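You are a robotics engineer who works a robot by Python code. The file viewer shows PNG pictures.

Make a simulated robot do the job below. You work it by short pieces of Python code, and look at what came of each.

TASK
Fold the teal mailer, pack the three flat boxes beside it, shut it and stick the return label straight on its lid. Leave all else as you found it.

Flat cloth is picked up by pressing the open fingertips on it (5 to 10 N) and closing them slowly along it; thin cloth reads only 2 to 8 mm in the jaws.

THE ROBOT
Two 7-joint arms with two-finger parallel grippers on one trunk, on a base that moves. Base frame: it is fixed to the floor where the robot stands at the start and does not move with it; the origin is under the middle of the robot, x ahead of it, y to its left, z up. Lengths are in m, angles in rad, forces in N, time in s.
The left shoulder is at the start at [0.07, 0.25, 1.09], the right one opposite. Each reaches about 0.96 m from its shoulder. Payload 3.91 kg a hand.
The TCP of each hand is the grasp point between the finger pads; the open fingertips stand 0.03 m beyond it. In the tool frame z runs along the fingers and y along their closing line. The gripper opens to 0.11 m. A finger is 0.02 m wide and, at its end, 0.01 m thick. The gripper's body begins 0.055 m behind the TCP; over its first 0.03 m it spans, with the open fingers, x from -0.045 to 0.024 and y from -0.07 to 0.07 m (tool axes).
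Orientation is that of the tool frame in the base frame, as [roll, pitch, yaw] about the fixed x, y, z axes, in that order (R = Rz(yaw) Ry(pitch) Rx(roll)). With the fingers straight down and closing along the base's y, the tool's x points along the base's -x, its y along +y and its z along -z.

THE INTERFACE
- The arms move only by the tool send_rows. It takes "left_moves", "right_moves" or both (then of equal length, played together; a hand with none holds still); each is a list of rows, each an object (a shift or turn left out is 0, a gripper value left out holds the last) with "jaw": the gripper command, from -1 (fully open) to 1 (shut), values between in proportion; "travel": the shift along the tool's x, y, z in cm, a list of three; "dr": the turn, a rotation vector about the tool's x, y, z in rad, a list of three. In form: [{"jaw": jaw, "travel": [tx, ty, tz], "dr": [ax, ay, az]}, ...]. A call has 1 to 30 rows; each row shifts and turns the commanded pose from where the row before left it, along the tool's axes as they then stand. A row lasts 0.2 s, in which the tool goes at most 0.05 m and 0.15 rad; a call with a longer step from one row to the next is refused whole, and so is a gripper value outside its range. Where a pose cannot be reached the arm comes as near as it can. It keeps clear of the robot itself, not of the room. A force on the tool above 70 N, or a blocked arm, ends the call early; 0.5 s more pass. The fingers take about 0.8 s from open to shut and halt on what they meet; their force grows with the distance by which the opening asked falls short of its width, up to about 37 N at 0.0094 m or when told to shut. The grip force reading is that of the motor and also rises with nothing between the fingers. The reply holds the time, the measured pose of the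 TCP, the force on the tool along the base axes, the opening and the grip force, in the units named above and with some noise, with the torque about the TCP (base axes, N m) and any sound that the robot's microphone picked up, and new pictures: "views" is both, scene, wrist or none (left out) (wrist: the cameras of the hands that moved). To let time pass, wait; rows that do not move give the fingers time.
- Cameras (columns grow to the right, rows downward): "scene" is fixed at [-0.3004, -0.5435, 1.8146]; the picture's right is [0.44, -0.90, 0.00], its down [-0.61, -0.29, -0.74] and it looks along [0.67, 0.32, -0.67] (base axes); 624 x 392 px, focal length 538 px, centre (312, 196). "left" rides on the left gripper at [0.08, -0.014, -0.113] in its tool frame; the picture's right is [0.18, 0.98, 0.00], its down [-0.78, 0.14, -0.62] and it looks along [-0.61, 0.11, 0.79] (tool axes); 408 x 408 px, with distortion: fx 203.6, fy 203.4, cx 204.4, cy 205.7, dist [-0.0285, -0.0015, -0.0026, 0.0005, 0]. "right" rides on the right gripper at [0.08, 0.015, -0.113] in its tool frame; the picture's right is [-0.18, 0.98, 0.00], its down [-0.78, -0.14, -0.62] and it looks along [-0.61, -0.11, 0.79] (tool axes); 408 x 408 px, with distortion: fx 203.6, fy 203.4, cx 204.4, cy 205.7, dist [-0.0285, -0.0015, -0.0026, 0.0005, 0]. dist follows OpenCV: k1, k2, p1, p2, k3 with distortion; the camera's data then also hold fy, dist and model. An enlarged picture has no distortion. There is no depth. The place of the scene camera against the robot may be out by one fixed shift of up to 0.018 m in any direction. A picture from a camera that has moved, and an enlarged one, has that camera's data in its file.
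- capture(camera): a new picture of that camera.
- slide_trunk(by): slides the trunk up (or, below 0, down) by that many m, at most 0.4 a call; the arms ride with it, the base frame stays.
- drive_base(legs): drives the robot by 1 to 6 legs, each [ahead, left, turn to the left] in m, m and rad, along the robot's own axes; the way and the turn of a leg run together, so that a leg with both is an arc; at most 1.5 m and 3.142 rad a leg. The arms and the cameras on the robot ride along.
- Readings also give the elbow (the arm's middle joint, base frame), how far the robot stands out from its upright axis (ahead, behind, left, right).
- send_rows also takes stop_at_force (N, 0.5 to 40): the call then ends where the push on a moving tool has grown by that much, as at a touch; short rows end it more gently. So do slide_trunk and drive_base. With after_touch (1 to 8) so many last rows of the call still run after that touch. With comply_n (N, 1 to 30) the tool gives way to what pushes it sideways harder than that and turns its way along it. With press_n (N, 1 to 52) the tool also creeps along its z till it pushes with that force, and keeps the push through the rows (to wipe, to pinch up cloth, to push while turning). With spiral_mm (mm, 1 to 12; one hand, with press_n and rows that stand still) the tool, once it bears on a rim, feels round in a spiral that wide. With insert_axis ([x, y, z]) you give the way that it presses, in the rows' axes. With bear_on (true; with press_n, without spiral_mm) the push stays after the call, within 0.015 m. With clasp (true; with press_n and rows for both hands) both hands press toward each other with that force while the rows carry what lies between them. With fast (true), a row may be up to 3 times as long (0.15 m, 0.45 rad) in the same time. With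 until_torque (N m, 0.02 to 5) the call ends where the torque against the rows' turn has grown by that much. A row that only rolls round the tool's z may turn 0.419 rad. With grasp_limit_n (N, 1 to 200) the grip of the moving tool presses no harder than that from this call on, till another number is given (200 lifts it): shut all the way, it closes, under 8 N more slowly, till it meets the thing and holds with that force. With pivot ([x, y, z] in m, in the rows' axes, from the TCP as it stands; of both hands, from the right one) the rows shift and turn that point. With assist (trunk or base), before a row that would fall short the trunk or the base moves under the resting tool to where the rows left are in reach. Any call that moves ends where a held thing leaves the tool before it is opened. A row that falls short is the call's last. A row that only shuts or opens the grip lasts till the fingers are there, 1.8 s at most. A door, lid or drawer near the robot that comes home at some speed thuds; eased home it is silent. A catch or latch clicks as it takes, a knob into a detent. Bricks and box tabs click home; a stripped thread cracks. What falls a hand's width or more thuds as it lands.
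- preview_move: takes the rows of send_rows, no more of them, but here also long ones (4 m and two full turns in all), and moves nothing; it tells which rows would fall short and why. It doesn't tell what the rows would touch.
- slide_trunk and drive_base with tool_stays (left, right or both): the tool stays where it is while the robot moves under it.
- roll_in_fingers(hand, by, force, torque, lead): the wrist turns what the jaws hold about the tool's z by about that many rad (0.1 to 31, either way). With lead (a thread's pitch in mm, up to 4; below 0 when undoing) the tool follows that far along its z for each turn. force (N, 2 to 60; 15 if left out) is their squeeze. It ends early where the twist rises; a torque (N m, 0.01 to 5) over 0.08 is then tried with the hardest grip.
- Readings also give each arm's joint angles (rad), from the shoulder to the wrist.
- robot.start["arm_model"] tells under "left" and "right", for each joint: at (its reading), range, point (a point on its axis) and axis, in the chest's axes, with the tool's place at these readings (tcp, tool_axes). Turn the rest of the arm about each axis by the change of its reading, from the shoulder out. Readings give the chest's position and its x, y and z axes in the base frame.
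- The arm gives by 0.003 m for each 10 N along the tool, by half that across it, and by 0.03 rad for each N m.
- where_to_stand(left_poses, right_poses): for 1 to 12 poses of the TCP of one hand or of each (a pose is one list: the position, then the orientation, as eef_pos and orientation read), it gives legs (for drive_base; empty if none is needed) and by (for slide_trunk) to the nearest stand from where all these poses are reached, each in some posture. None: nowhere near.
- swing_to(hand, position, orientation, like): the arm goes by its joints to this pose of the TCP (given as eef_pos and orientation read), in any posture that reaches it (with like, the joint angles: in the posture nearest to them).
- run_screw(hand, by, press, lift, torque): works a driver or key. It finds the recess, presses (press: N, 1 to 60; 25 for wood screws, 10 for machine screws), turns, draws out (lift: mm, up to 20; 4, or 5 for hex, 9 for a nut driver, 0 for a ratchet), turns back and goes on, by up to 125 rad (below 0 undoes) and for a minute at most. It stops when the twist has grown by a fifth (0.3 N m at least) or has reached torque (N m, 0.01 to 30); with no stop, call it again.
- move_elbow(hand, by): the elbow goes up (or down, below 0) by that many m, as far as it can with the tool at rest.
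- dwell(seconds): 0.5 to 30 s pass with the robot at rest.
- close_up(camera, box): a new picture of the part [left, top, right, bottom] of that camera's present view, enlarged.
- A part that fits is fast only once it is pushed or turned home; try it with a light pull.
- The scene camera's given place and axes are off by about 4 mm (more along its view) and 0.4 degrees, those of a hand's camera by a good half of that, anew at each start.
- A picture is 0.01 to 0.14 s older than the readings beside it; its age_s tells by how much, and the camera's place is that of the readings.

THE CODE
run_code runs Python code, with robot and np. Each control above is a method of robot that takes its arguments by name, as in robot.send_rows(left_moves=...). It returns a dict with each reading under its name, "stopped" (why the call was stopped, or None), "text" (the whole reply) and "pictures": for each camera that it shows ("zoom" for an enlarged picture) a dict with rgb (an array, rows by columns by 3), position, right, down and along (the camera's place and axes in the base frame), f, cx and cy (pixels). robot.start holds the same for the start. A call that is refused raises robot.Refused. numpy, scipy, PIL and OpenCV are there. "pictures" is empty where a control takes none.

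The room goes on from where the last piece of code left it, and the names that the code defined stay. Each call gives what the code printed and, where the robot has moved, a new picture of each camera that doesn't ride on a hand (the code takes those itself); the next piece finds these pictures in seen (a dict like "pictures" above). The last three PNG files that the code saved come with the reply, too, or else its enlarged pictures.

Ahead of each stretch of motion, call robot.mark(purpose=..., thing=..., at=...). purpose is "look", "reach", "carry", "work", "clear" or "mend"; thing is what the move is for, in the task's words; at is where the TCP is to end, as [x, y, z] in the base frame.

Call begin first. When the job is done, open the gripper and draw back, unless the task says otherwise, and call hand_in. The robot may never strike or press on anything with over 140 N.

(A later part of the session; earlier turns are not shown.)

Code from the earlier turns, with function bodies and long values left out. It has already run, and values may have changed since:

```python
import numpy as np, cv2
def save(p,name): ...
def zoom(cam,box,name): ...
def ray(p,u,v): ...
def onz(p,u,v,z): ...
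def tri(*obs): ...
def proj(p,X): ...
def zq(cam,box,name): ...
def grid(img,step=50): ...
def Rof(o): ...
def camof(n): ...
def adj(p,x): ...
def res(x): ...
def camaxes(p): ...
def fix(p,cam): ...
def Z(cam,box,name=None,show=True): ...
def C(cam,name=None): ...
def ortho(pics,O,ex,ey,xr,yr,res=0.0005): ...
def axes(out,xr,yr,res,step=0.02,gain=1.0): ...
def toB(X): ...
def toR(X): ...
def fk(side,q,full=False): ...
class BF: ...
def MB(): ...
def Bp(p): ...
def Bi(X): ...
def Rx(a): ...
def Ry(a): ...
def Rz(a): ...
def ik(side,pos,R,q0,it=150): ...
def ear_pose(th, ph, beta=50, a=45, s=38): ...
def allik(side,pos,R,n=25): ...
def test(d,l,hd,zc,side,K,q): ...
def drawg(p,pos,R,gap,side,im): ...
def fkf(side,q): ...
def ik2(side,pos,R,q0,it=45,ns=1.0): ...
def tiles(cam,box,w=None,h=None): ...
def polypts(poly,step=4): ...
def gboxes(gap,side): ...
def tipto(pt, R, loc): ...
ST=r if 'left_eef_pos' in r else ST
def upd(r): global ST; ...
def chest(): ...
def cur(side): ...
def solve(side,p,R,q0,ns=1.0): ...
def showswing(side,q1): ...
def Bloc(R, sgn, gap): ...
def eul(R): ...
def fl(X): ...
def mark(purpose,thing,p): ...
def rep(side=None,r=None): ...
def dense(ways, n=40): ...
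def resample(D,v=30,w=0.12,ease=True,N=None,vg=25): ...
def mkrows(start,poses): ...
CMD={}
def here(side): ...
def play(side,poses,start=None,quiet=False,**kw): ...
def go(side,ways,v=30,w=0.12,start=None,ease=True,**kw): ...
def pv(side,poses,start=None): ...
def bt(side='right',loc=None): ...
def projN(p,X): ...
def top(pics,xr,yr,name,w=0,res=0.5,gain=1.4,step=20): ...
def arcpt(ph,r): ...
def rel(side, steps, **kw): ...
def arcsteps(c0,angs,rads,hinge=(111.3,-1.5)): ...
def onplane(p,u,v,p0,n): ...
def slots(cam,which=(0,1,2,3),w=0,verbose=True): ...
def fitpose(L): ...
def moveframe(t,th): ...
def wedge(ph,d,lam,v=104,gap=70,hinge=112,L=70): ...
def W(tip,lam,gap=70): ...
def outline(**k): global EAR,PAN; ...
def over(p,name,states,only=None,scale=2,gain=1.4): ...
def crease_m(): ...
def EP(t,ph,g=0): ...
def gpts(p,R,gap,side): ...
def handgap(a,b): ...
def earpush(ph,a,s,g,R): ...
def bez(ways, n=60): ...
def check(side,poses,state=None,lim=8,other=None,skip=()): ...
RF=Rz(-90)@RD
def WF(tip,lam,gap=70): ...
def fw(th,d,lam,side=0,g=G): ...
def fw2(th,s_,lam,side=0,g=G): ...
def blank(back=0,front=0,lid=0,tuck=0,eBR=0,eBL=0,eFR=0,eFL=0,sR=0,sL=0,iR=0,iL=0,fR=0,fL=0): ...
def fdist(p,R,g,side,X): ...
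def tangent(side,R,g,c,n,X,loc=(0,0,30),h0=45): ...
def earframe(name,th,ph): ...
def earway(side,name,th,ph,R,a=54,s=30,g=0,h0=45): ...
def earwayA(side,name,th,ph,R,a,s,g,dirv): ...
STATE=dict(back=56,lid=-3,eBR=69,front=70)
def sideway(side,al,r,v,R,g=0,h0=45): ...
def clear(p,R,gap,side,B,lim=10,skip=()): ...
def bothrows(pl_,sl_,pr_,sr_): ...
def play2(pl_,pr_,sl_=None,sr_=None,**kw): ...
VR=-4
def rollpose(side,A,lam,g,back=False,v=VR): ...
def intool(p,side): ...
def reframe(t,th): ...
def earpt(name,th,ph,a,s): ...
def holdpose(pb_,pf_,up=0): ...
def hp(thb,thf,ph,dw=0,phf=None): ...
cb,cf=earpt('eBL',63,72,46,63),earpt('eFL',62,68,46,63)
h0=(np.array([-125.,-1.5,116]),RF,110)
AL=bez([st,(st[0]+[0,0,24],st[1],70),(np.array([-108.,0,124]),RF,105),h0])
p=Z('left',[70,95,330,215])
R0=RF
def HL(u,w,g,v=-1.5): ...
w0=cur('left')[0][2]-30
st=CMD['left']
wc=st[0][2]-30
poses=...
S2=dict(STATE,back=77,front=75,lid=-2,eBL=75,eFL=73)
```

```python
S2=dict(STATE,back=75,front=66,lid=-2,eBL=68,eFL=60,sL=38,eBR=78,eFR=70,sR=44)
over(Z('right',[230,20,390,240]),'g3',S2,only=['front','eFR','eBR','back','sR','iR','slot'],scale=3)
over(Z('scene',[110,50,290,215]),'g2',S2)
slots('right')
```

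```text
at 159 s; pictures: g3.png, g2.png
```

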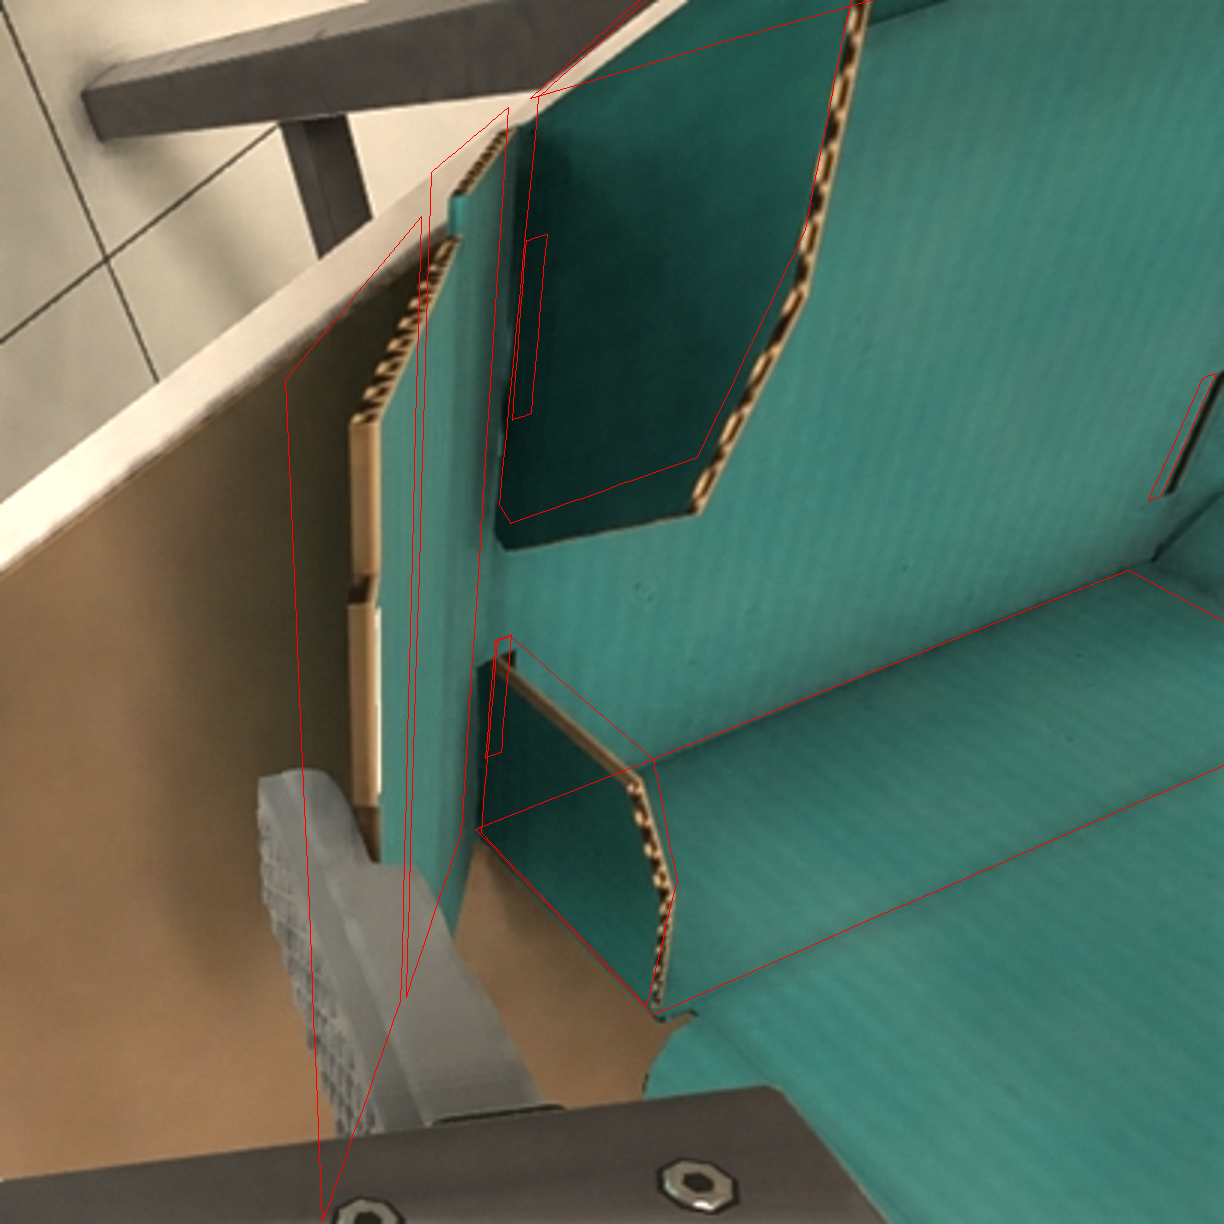

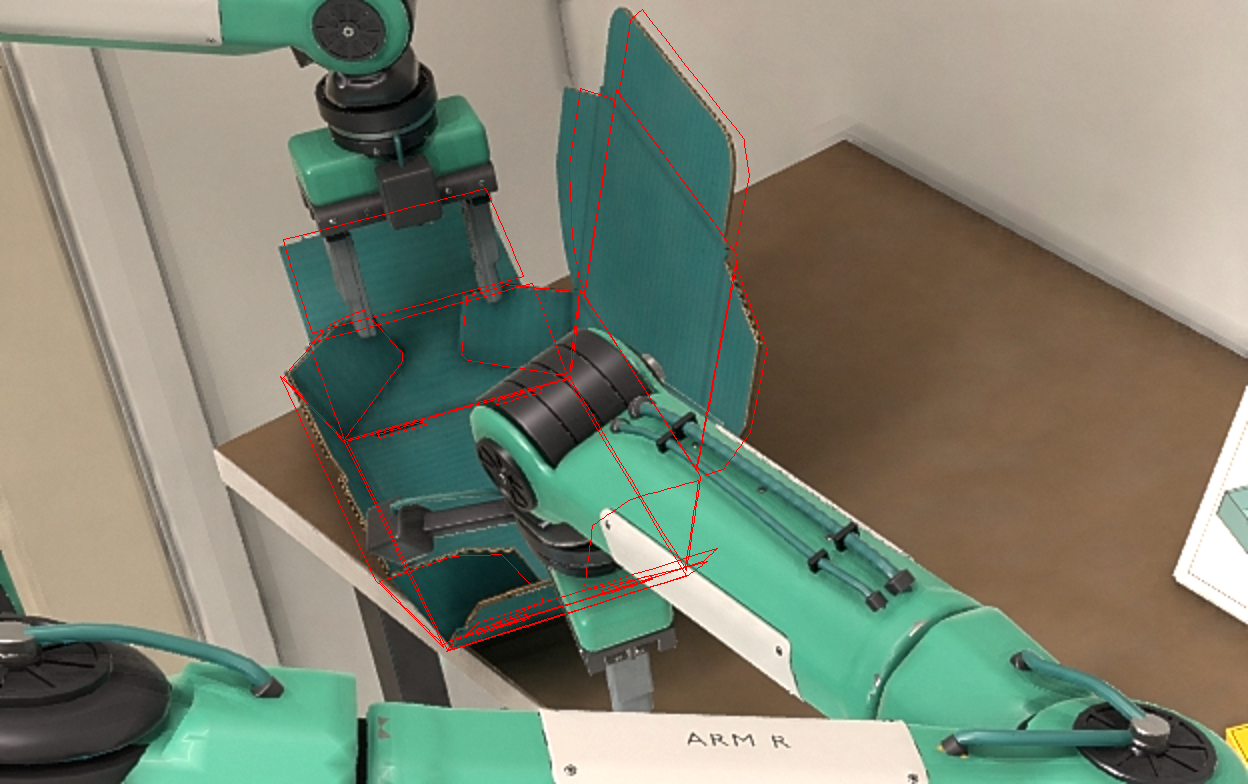

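```python
from scipy.optimize import minimize
EP2=np.array([(a,66-3*a/46) for a in np.linspace(0,46,16)]+[(46+24*t,63-13*t) for t in np.linspace(0.1,1,8)]+[(70,s) for s in(40,30,20,7)])
def epts(th,ph):
    t,p=np.radians(th),np.radians(ph); a,s=EP2[:,0],EP2[:,1]-0.7
    return np.c_[112+a*np.cos(p),-74-s*np.cos(t)+a*np.sin(p)*np.sin(t),s*np.sin(t)+a*np.sin(p)*np.cos(t)-1.5]
def pen(X,g):
    g1=np.radians(g/2);g2=np.radians(g); c1=np.array([115,66.8]); c2=c1+6.5*np.array([-np.sin(g1),np.cos(g1)])
    n1=np.array([-np.cos(g1),-np.sin(g1)]);n2=np.array([-np.cos(g2),-np.sin(g2)]);Y=X[:,[0,2]]
    d0=Y[:,0]+1.5-113.5; d1=1.5+1.5*abs(n1[0])-(Y-c1)@n1; d2=1.5+1.5*abs(n2[0])-(Y-c2)@n2
    D=np.c_[d0,np.where(X[:,1]>-73,d1,-9),np.where(X[:,1]>-70,d2,-9)]; i,j=np.unravel_index(D.argmax(),D.shape)
    n=[np.array([-1.,0]),n1,n2][j]; return D,np.array([n[0],0,n[1]]),i
def simroll(mu,th0,rest):
    x=np.array([th0,90.]); out=[]
    for g in np.arange(0,181,2.):
        X0=epts(*x)
        for rep_ in range(4):
            D,n,i=pen(epts(*x),g); Nf=(np.maximum(D,0)*8); 
            def E(y):
                X=epts(*y); D,_,_=pen(X,g); e=4*(np.maximum(D,0).max(0)**2).sum()
                e+=0.5*4.2*(y[0]-rest)**2*np.pi/180+0.5*1.16*(y[1]-69)**2*np.pi/180+20*np.pi/180*np.sqrt((y[0]-xo[0])**2+1e-4)+30*max(0,y[1]-137)**2+30*max(0,y[0]-91)**2
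                s=X[i]-X0[i]; s-=n*(s@n); return e+mu*N*np.sqrt(s@s+1e-4)
            if rep_==0: xo=x.copy(); N=simroll.N if g>0 else 0.5
            x=minimize(E,x,method='Nelder-Mead',options=dict(xatol=0.02,fatol=1e-3)).x
            D,n,i=pen(epts(*x),g); N=0.5*N+0.5*8*np.maximum(D,0).max(0).sum()
        simroll.N=N
        if g%30==0: out.append('g%d:th%.0f ph%.0f N%.1f'%(g,x[0],x[1],N))
    return out
for mu,th0,rest in((0.3,68,64),(0.4,68,64),(0.55,68,64),(0.3,60,57),(0.4,76,64)): print(mu,th0,simroll(mu,th0,rest))
```

```text
0.3 68 ['g0:th68 ph90 N0.4', 'g30:th68 ph93 N0.8', 'g60:th68 ph97 N2.3', 'g90:th71 ph102 N17.5', 'g120:th80 ph93 N8.8', 'g150:th82 ph92 N8.5', 'g180:th83 ph90 N5.0']
0.4 68 ['g0:th68 ph90 N0.3', 'g30:th68 ph93 N0.9', 'g60:th68 ph97 N2.9', 'g90:th69 ph99 N24.2', 'g120:th69 ph99 N75.3', 'g150:th71 ph94 N85.1', 'g180:th72 ph92 N68.6']
0.55 68 ['g0:th68 ph90 N0.4', 'g30:th68 ph93 N1.0', 'g60:th68 ph96 N4.6', 'g90:th69 ph97 N35.5', 'g120:th69 ph97 N79.2', 'g150:th69 ph95 N95.0', 'g180:th69 ph94 N92.6']
0.3 60 ['g0:th60 ph90 N0.3', 'g30:th60 ph94 N0.8', 'g60:th60 ph101 N2.4', 'g90:th62 ph111 N30.2', 'g120:th79 ph94 N16.4', 'g150:th81 ph92 N11.7', 'g180:th83 ph90 N7.1']
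0.4 76 ['g0:th72 ph90 N0.4', 'g30:th72 ph92 N0.7', 'g60:th72 ph94 N2.9', 'g90:th72 ph96 N21.4', 'g120:th72 ph96 N59.2', 'g150:th73 ph94 N72.0', 'g180:th75 ph92 N56.0']
at 159 s; pictures: none, as the robot has not moved
```

```python
def ELP(th,ph,g=0,beta=66,a=48,s=41):
    o,ah,sh,mo=earframe('eBL',th,ph); b=np.radians(beta)
    z=-(np.cos(b)*ah+np.sin(b)*sh); x=np.sin(b)*ah-np.cos(b)*sh
    return (o+np.array([-1,0,-1.5])+a*ah+s*sh,np.array([x,np.cross(z,x),z]).T,g)
g0=ELP(65,71,36); print(g0)
hov=(g0[0]-g0[1][:,2]*62,g0[1],36)
STATE.update(back=65,front=68,eBL=71,eFL=67,sL=44,sR=46,eBR=74,eFR=70)
st=CMD['left']
AL=bez([st,(st[0]+[3,0,40],st[1],66),(hov[0]+[0,-10,18],hov[1],40),hov])
check('left',resample(AL,v=5,w=0.05)[5:],STATE,lim=8)
check('left',resample(dense([hov,g0]),v=6),STATE,lim=10)
for t,ph in((65,71),(75,82),(88,95)): print(t,clear(*ELP(t,ph,3),'left',blank(**dict(STATE,back=t,eBL=ph,lid=0)),10,skip=[('f','eBL')]))
mark('mend','teal mailer: back left ear',g0[0])
pa=resample(AL,v=20,w=0.14); r=pv('left',pa,st)
if 'every row' in r['text']:
    play('left',pa,st)
    over(C('left'),'g1',STATE,only=['eFL','eBL','slot','back','front','sL'])
    over(Z('scene',[130,95,234,160]),'g2',STATE,only=['front','eFL','eBL','back','slot'])
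```

```text
(array([-127.6273,   50.1947,   54.8391]), array([[-0.2974, -0.9455,  0.1324],
       [-0.9547,  0.2951, -0.0375],
       [-0.0036, -0.1376, -0.9905]]), 36)
left rows 24 hands 289 {}
left rows 12 hands 291 {'f+/sL': (-2.0, 9), 'F+/iL': (6.0, 10), 'F+/sL': (4.0, 11)}
65 ['f+/sL 2']
75 ['f+/sL 4']
88 ['f+/base 10', 'f+/sL 4', 'f-/base 10']
every row is in reach
left p [-135.5   52.2  116.4] z [ 0.14  -0.042 -0.989] y [-0.945  0.294 -0.146] gap 36.1 g 0 F [ 0.9  0.8 -1. ] M [ 0.01 -0.    0.01] elb [0.29 0.83 1.15] q [ 1.47  0.62 -1.59  1.22  1.66 -1.49 -0.17]
stopped: None ['clock: 161.7', "left joints allow a turn about the tool's z of: [2.793, -3.142]"]
at 162 s; pictures: scene, g1.png, g2.png
```

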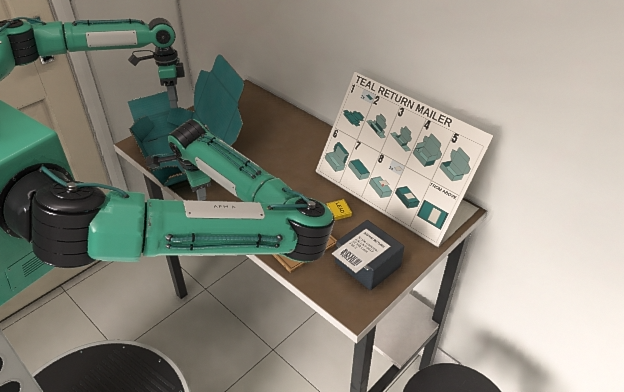

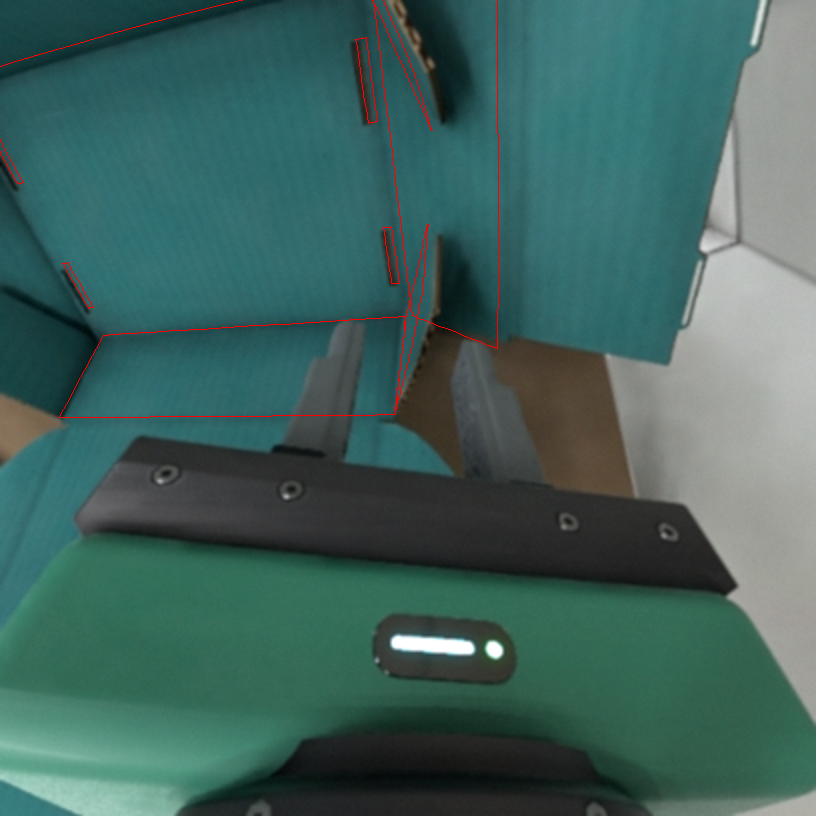

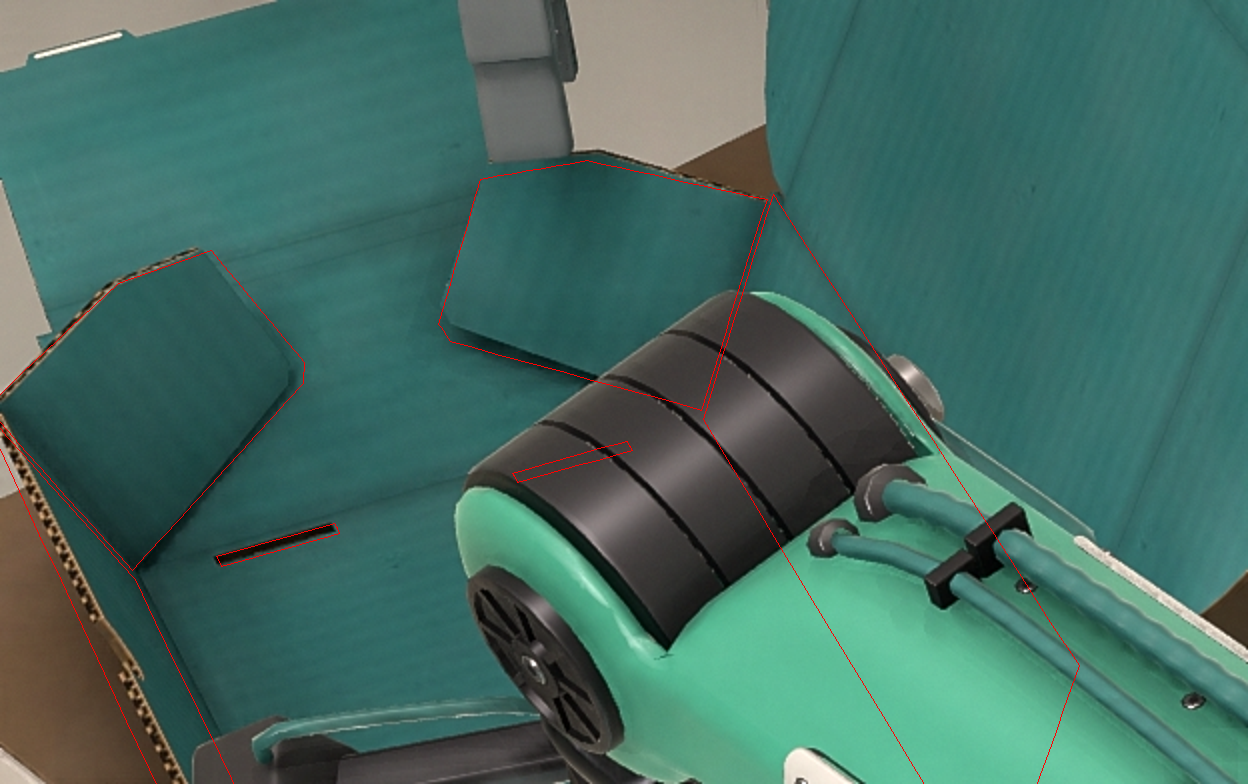

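```python
import inspect
print(VR)
pL=C('left');pR=C('right');pS=Z('scene',[150,60,450,260])
over(pL,'ovL',STATE);over(pR,'ovR',STATE);over(pS,'ovS',STATE,scale=2)
```

```text
-4
at 162 s; pictures: ovL.png, ovR.png, ovS.png
```

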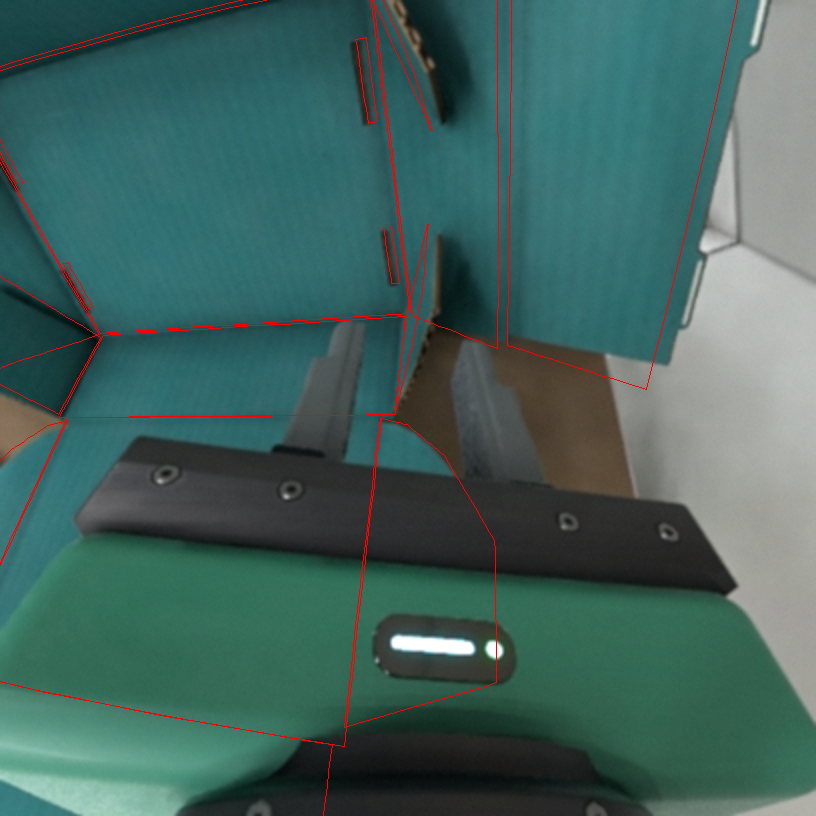

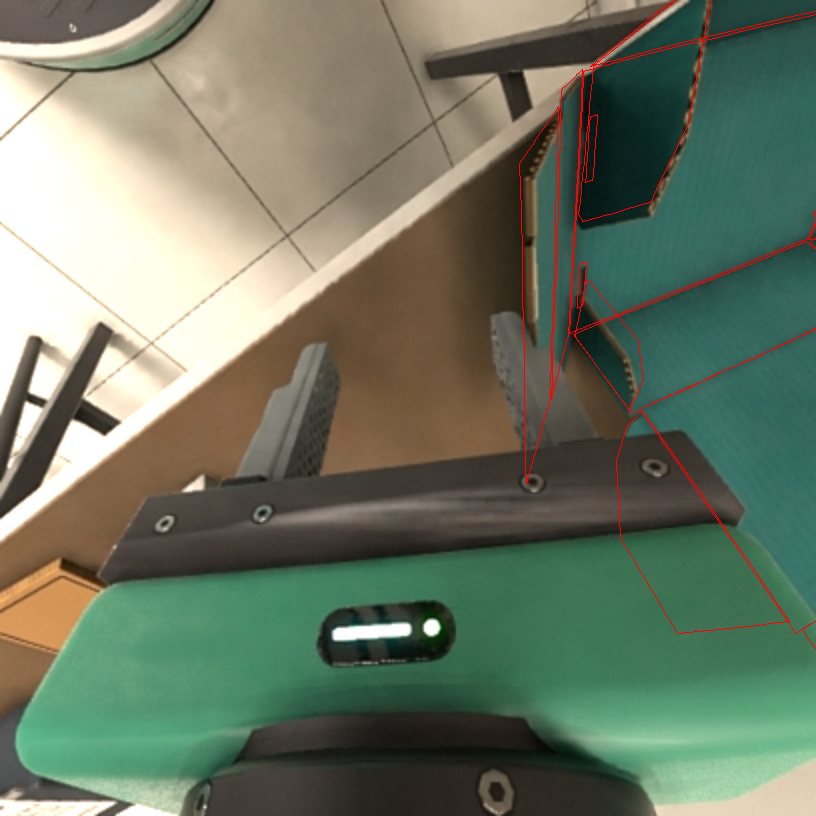

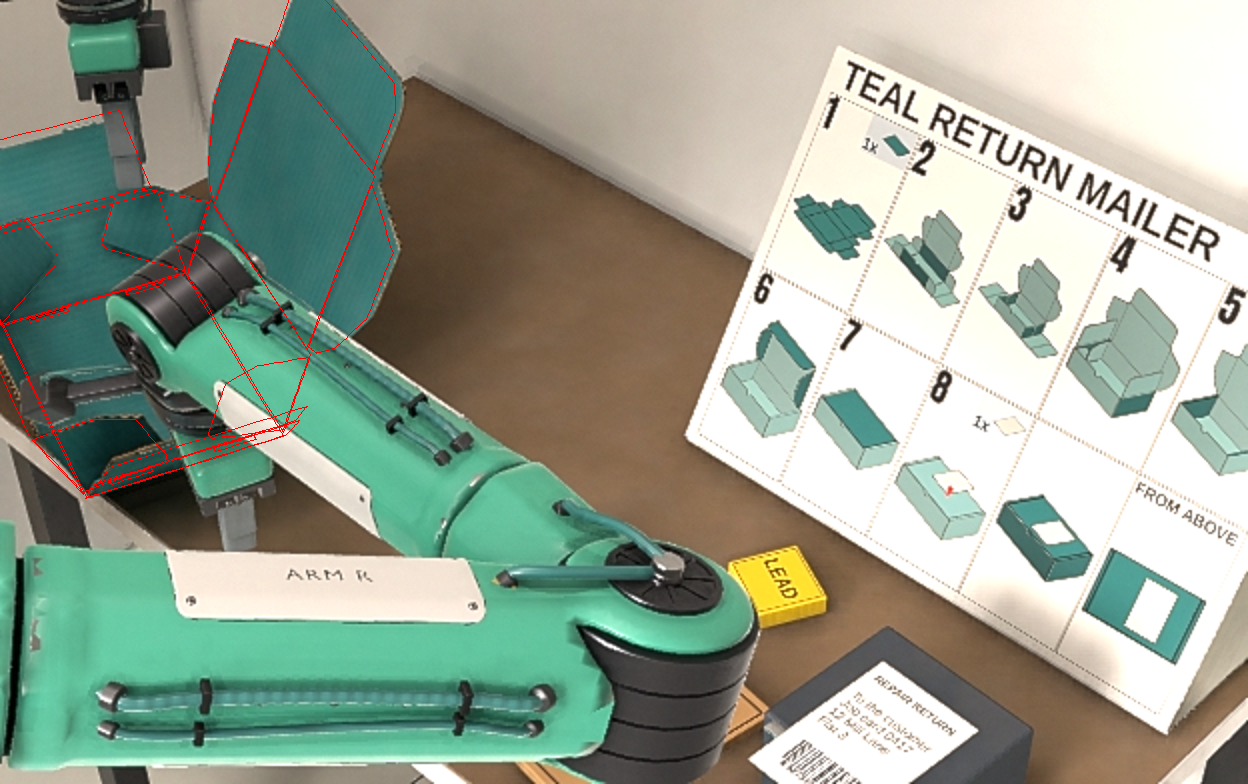

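```python
rep()
S0=dict(STATE); S0.update(back=64,front=65,eBL=68,eFL=66,sL=42)
g0=ELP(64,68,22)
print(np.round(g0[0],1),np.round(g0[1],3))
for g in (30,24,20,16,4):
    print(g,clear(g0[0],g0[1],g,'left',blank(**S0),10))
for th,ph in[(70,74),(75,80),(82,87),(88,92),(90,92),(88,96)]:
    s=dict(S0); s.update(back=th,eBL=ph); q=ELP(th,ph,3)
    print(th,ph,np.round(q[0],1),clear(q[0],q[1],3,'left',blank(**s),10),solve('left',q[0],q[1],np.array(ST['left_joint angles']))[1:])
z=Z('left',[150,60,290,220],'zl')
s1=dict(S0); s1.update(eBL=64,back=62)
over(z,'ovz',[S0,s1],only=['eBL','back','base','slot','sL'],scale=2)
```

```text
left p [-135.5   52.2  116.4] z [ 0.14  -0.042 -0.989] y [-0.945  0.294 -0.146] gap 36.1 g 0 F [ 0.9  0.8 -1. ] M [ 0.01 -0.    0.01] elb [0.29 0.83 1.15] q [ 1.47  0.62 -1.59  1.22  1.66 -1.49 -0.17]
right p [257.6 -10.1  99.2] z [-0.335  0.058 -0.941] y [-0.941  0.022  0.336] gap 62.5 g 0 F [-0.1  0.   0.4] M [0.01 0.01 0.01] elb [ 0.38 -0.12  1.07] q [ 1.2   0.69 -1.47  2.17  1.08 -1.31  1.96]
stopped: None ['clock: 161.7', "left joints allow a turn about the tool's z of: [2.793, -3.142]"]
[-130.    52.    54.9] [[-0.342 -0.927  0.152]
 [-0.94   0.337 -0.062]
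 [ 0.006 -0.164 -0.986]]
30 ['f+/sL -2', 'F+/sL 6', 'F+/iL 9']
24 ['f+/sL -2', 'F+/sL 9']
20 ['f+/eBL 8', 'f+/sL -2', 'f-/eBL 9', 'F+/eBL 8', 'F-/eBL 9']
16 ['f+/eBL 6', 'f+/sL 0', 'f-/eBL 7', 'F+/eBL 6', 'F-/eBL 7']
4 ['f+/eBL 0', 'f+/sL 2', 'f-/eBL 1', 'F+/eBL 0', 'F-/eBL 1']
70 74 [-125.2   44.7   52.8] ['f+/eBL -0', 'f+/sL 4', 'f-/eBL 0', 'F+/eBL -0', 'F-/eBL 0'] (np.float64(3.5652682413747997e-16), array([0.2798, 0.8426, 1.1216]))
75 80 [-120.3   39.    50.3] ['f+/eBL -0', 'f+/sL 3', 'f-/eBL 0', 'F+/eBL -0', 'F-/eBL 0'] (np.float64(9.566618574882216e-16), array([0.263 , 0.8579, 1.1129]))
82 87 [-114.5   32.2   45.8] ['f+/eBL -0', 'f+/sL 4', 'f-/eBL 0', 'F+/eBL -0', 'F-/eBL 0'] (np.float64(1.3877787807814457e-16), array([0.2417, 0.8738, 1.0999]))
88 92 [-110.3   27.5   41.1] ['f+/base 10', 'f+/eBL -1', 'f+/sL 4', 'f-/base 10', 'f-/eBL 1', 'F+/eBL -1', 'F-/eBL 1'] (np.float64(7.327682229021407e-16), array([0.2252, 0.8839, 1.0886]))
90 92 [-110.3   26.    39.5] ['f+/base 8', 'f+/eBL -1', 'f+/sL 2', 'f-/base 8', 'f-/eBL 1', 'F+/eBL -1', 'F-/eBL 1'] (np.float64(2.0955000055363631e-16), array([0.2189, 0.8874, 1.0848]))
88 96 [-107.    27.7   41.1] ['f+/base 10', 'f+/eBL -1', 'f+/sL 5', 'f-/base 10', 'f-/eBL 1', 'F+/eBL -1', 'F-/eBL 1'] (np.float64(5.578801654593729e-16), array([0.228 , 0.8818, 1.0892]))
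at 162 s; pictures: zl.png, ovz.png
```

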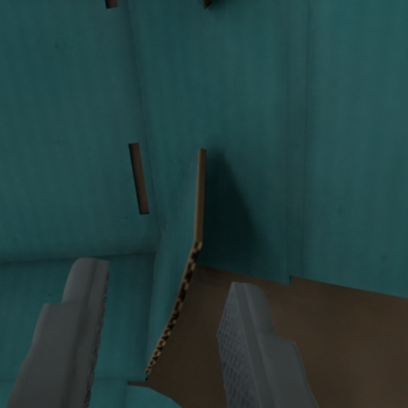

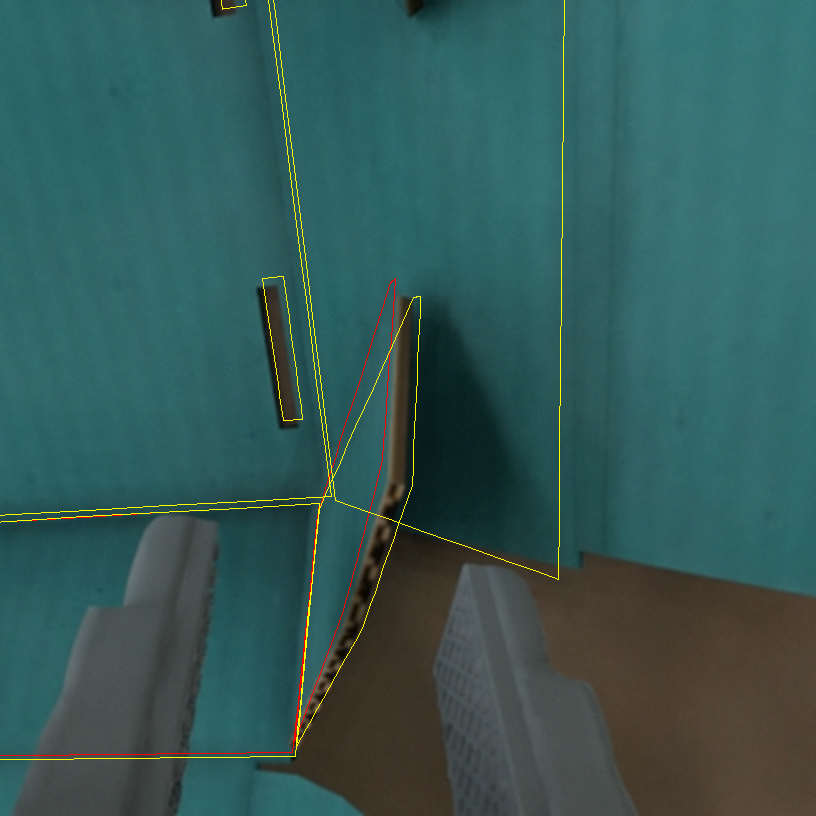

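```python
g0=ELP(63.5,68,22)
st=CMD['left']
mid=(g0[0]-g0[1][:,2]*30,g0[1],24)
ps=resample(dense([st,mid,g0]),v=18,w=0.1)
ps+= [(g0[0],g0[1],8),(g0[0],g0[1],0)]
mark('reach','back-left ear of the teal mailer',g0[0])
r=play('left',ps,st)
pL=C('left'); over(pL,'ovL',S0)
```

```text
left p [-129.2   51.9   57.1] z [ 0.161 -0.072 -0.984] y [-0.927  0.331 -0.176] gap 2.2 g 37 F [-0.1  0.6  0.8] M [-0.   -0.11  0.05] elb [0.3  0.82 1.12] q [ 1.38  0.58 -1.6   1.15  1.64 -1.43 -0.24]
stopped: None ['clock: 163.9', "left joints allow a turn about the tool's z of: [2.618, -3.316]"]
at 164 s; pictures: scene, ovL.png
```

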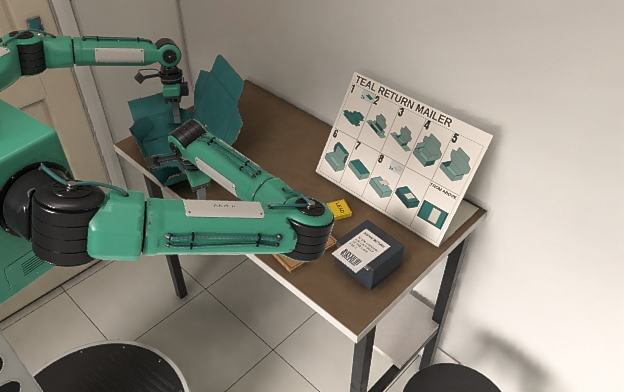

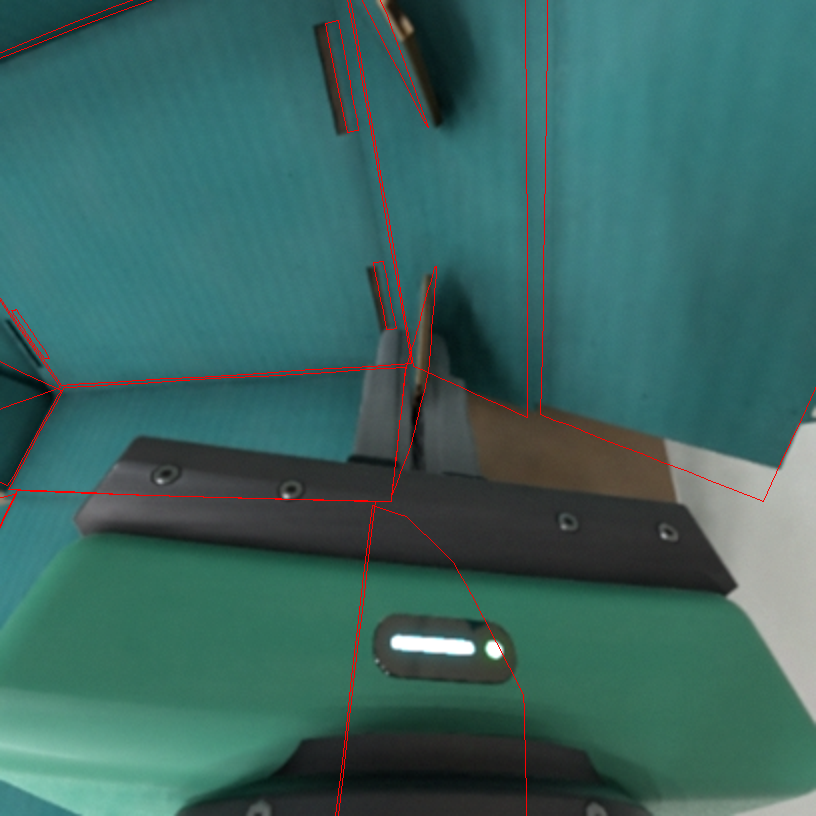

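```python
try:
    print(slots('left'))
except Exception as e: print(e)
try:
    print(slots('right'))
except Exception as e: print(e)
pL=C('left');pR=C('right')
top([pL],[-180,20],[-100,100],'tL',w=0,res=0.25)
top([pR],[0,200],[-100,100],'tR',w=0,res=0.25)
```

```text
left 0 [118.6  44.8] d [9.9 5.8] [  4.6   31.8  131.16]
left 3 [-104.8  -38.8] d [3.9 0.2] [  5.2   31.6  151.28]
[(0, array([118.5601,  44.8103])), (3, array([-104.8034,  -38.7765]))]
[]
at 164 s; pictures: tL.png, tR.png
```

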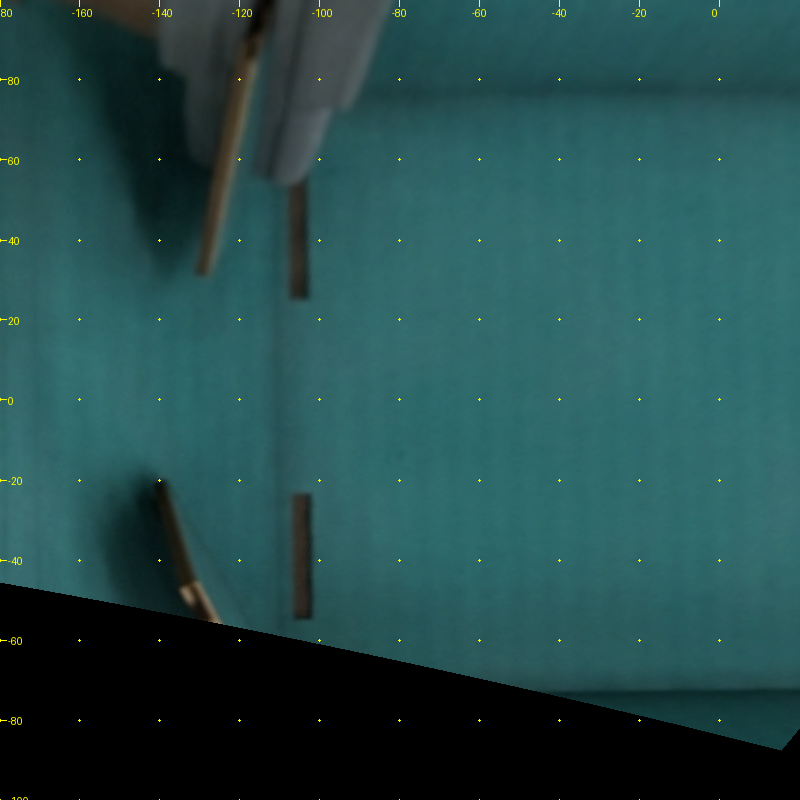

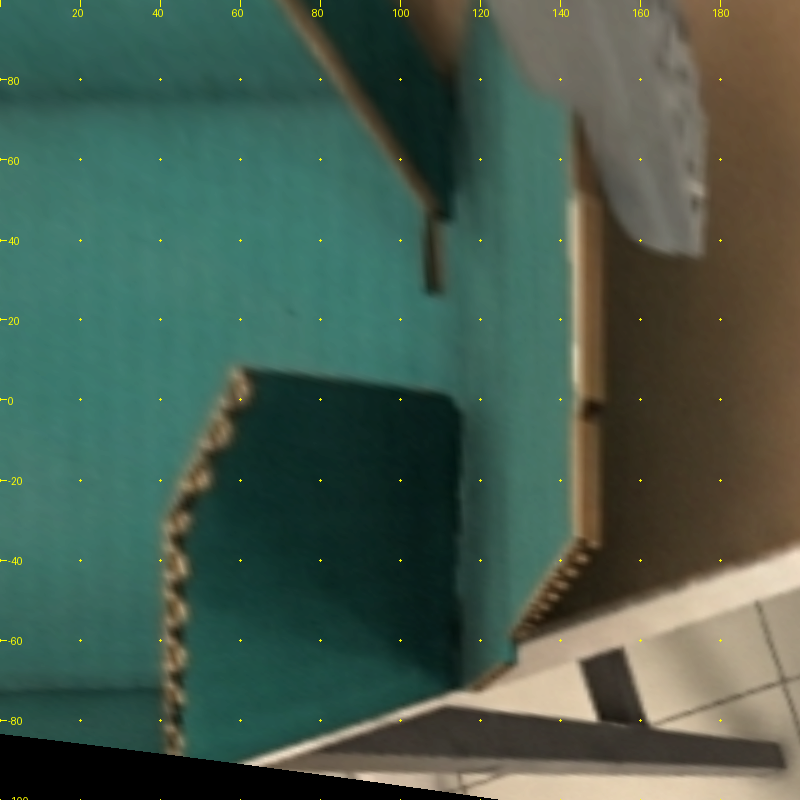

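```python
st=CMD['left']
ways=[ELP(t,p,0) for t,p in[(66,72),(70,78),(74,83),(78,87),(82,90),(85,91),(88,92)]]
ps=resample(dense([st]+ways),v=8,w=0.07)
print(len(ps))
mark('work','back wall of the teal mailer',ps[-1][0])
r=play('left',ps,st)
S1=dict(S0); S1.update(back=88,eBL=92,sL=36,eBR=85)
pL=C('left'); over(pL,'ovL',S1); pR=C('right'); over(pR,'ovR',S1)
pS=Z('scene',[110,30,290,210]); over(pS,'ovS',S1)
```

```text
10
left p [-109.6   28.    43.4] z [-0.011  0.378 -0.926] y [-1.    -0.031 -0.001] gap 2.2 g 37 F [-0.7  1.1  3.5] M [0.12 0.13 0.02] elb [0.23 0.88 1.11] q [ 1.3   0.81 -1.62  1.63  1.18 -0.99  0.5 ]
stopped: None ['clock: 166.2', "left joints allow a turn about the tool's z of: [3.491, -2.618]"]
at 166 s; pictures: scene, ovL.png, ovR.png, ovS.png
```

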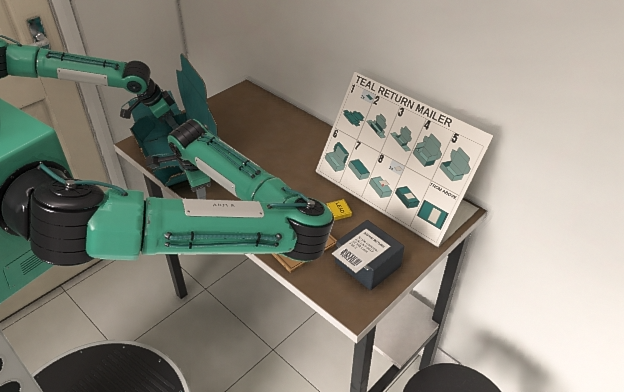

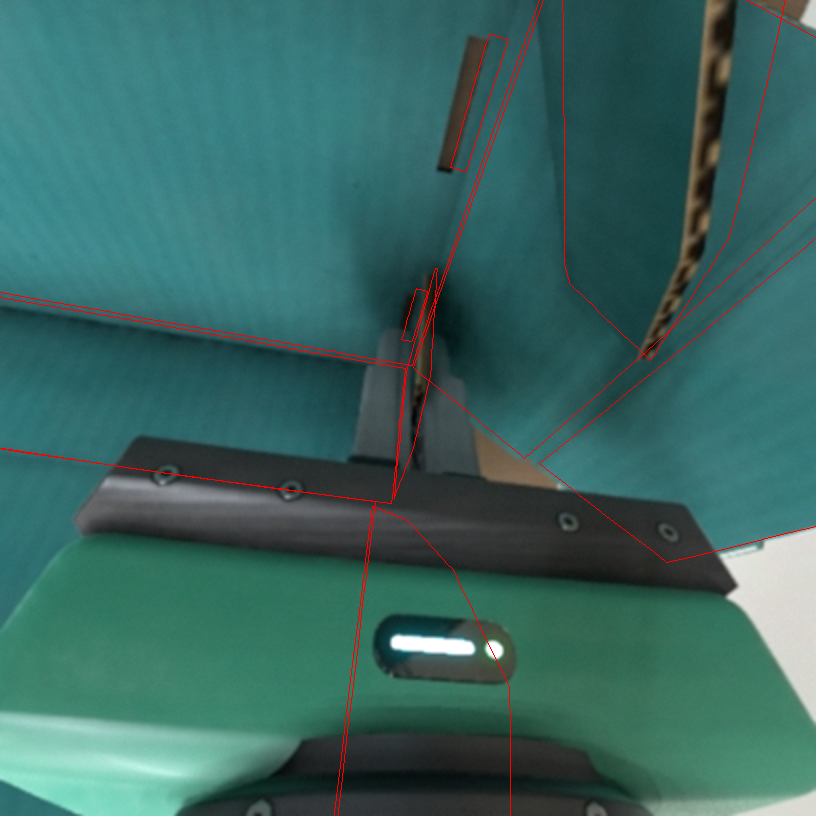

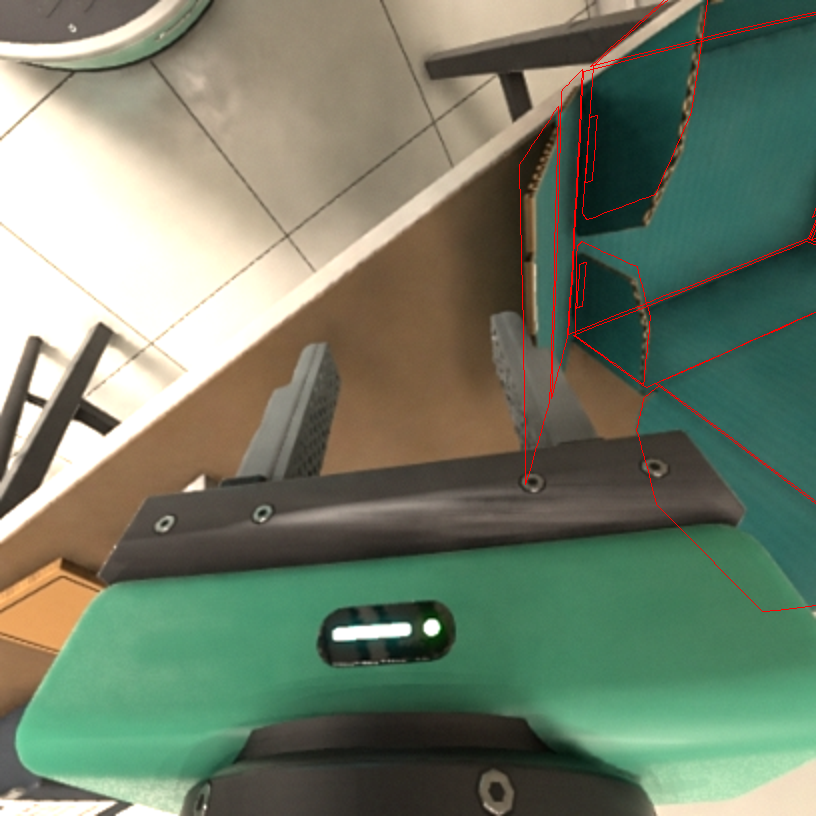

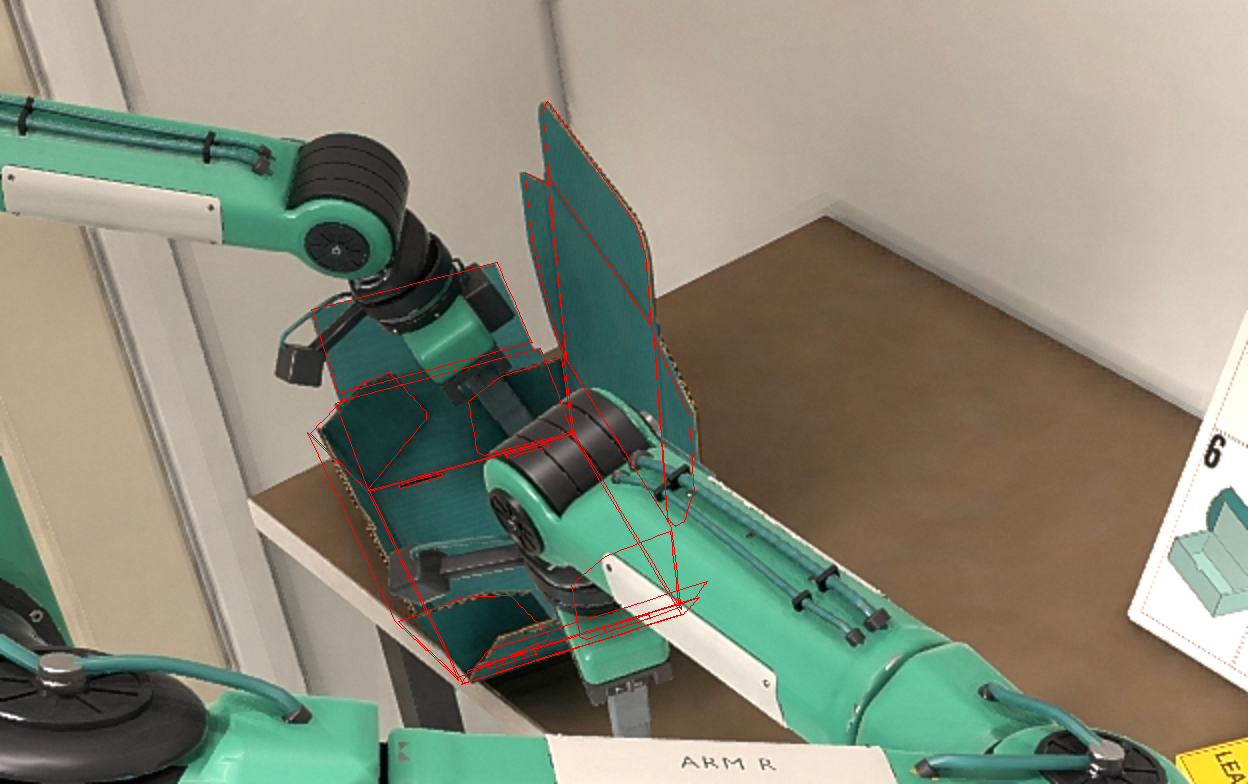

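```python
R=cur('left')[1]
mark('work','hold the teal mailer down',cur('left')[0]+[0,0,-1])
r=upd(robot.send_rows(left_moves=[{'travel':[0,0,0]}]*4,press_n=8,bear_on=True,insert_axis=fl(R.T@np.array([0,0,-1.]))))
rep('left')
pL=C('left');pR=C('right')
zr=Z('right',[230,0,408,200],'zr',show=False)
top([pL],[-180,20],[-100,100],'tL',w=0,res=0.25)
top([pR,zr],[0,200],[-100,100],'tR',w=0,res=0.25)
S1.update(front=69,eFR=72,eBR=82)
over(zr,'ovR',S1,scale=2)
```

```text
left p [-109.8   27.7   43.1] z [-0.006  0.384 -0.923] y [-0.999 -0.031 -0.007] gap 2.2 g 37 F [-0.8  0.2  7.9] M [ 0.24  0.11 -0.03] elb [0.22 0.89 1.11] q [ 1.3   0.82 -1.62  1.63  1.18 -0.98  0.5 ]
stopped: None ['clock: 167.1', "left joints allow a turn about the tool's z of: [3.491, -2.618]"]
at 167 s; pictures: scene, tL.png, tR.png, ovR.png
```

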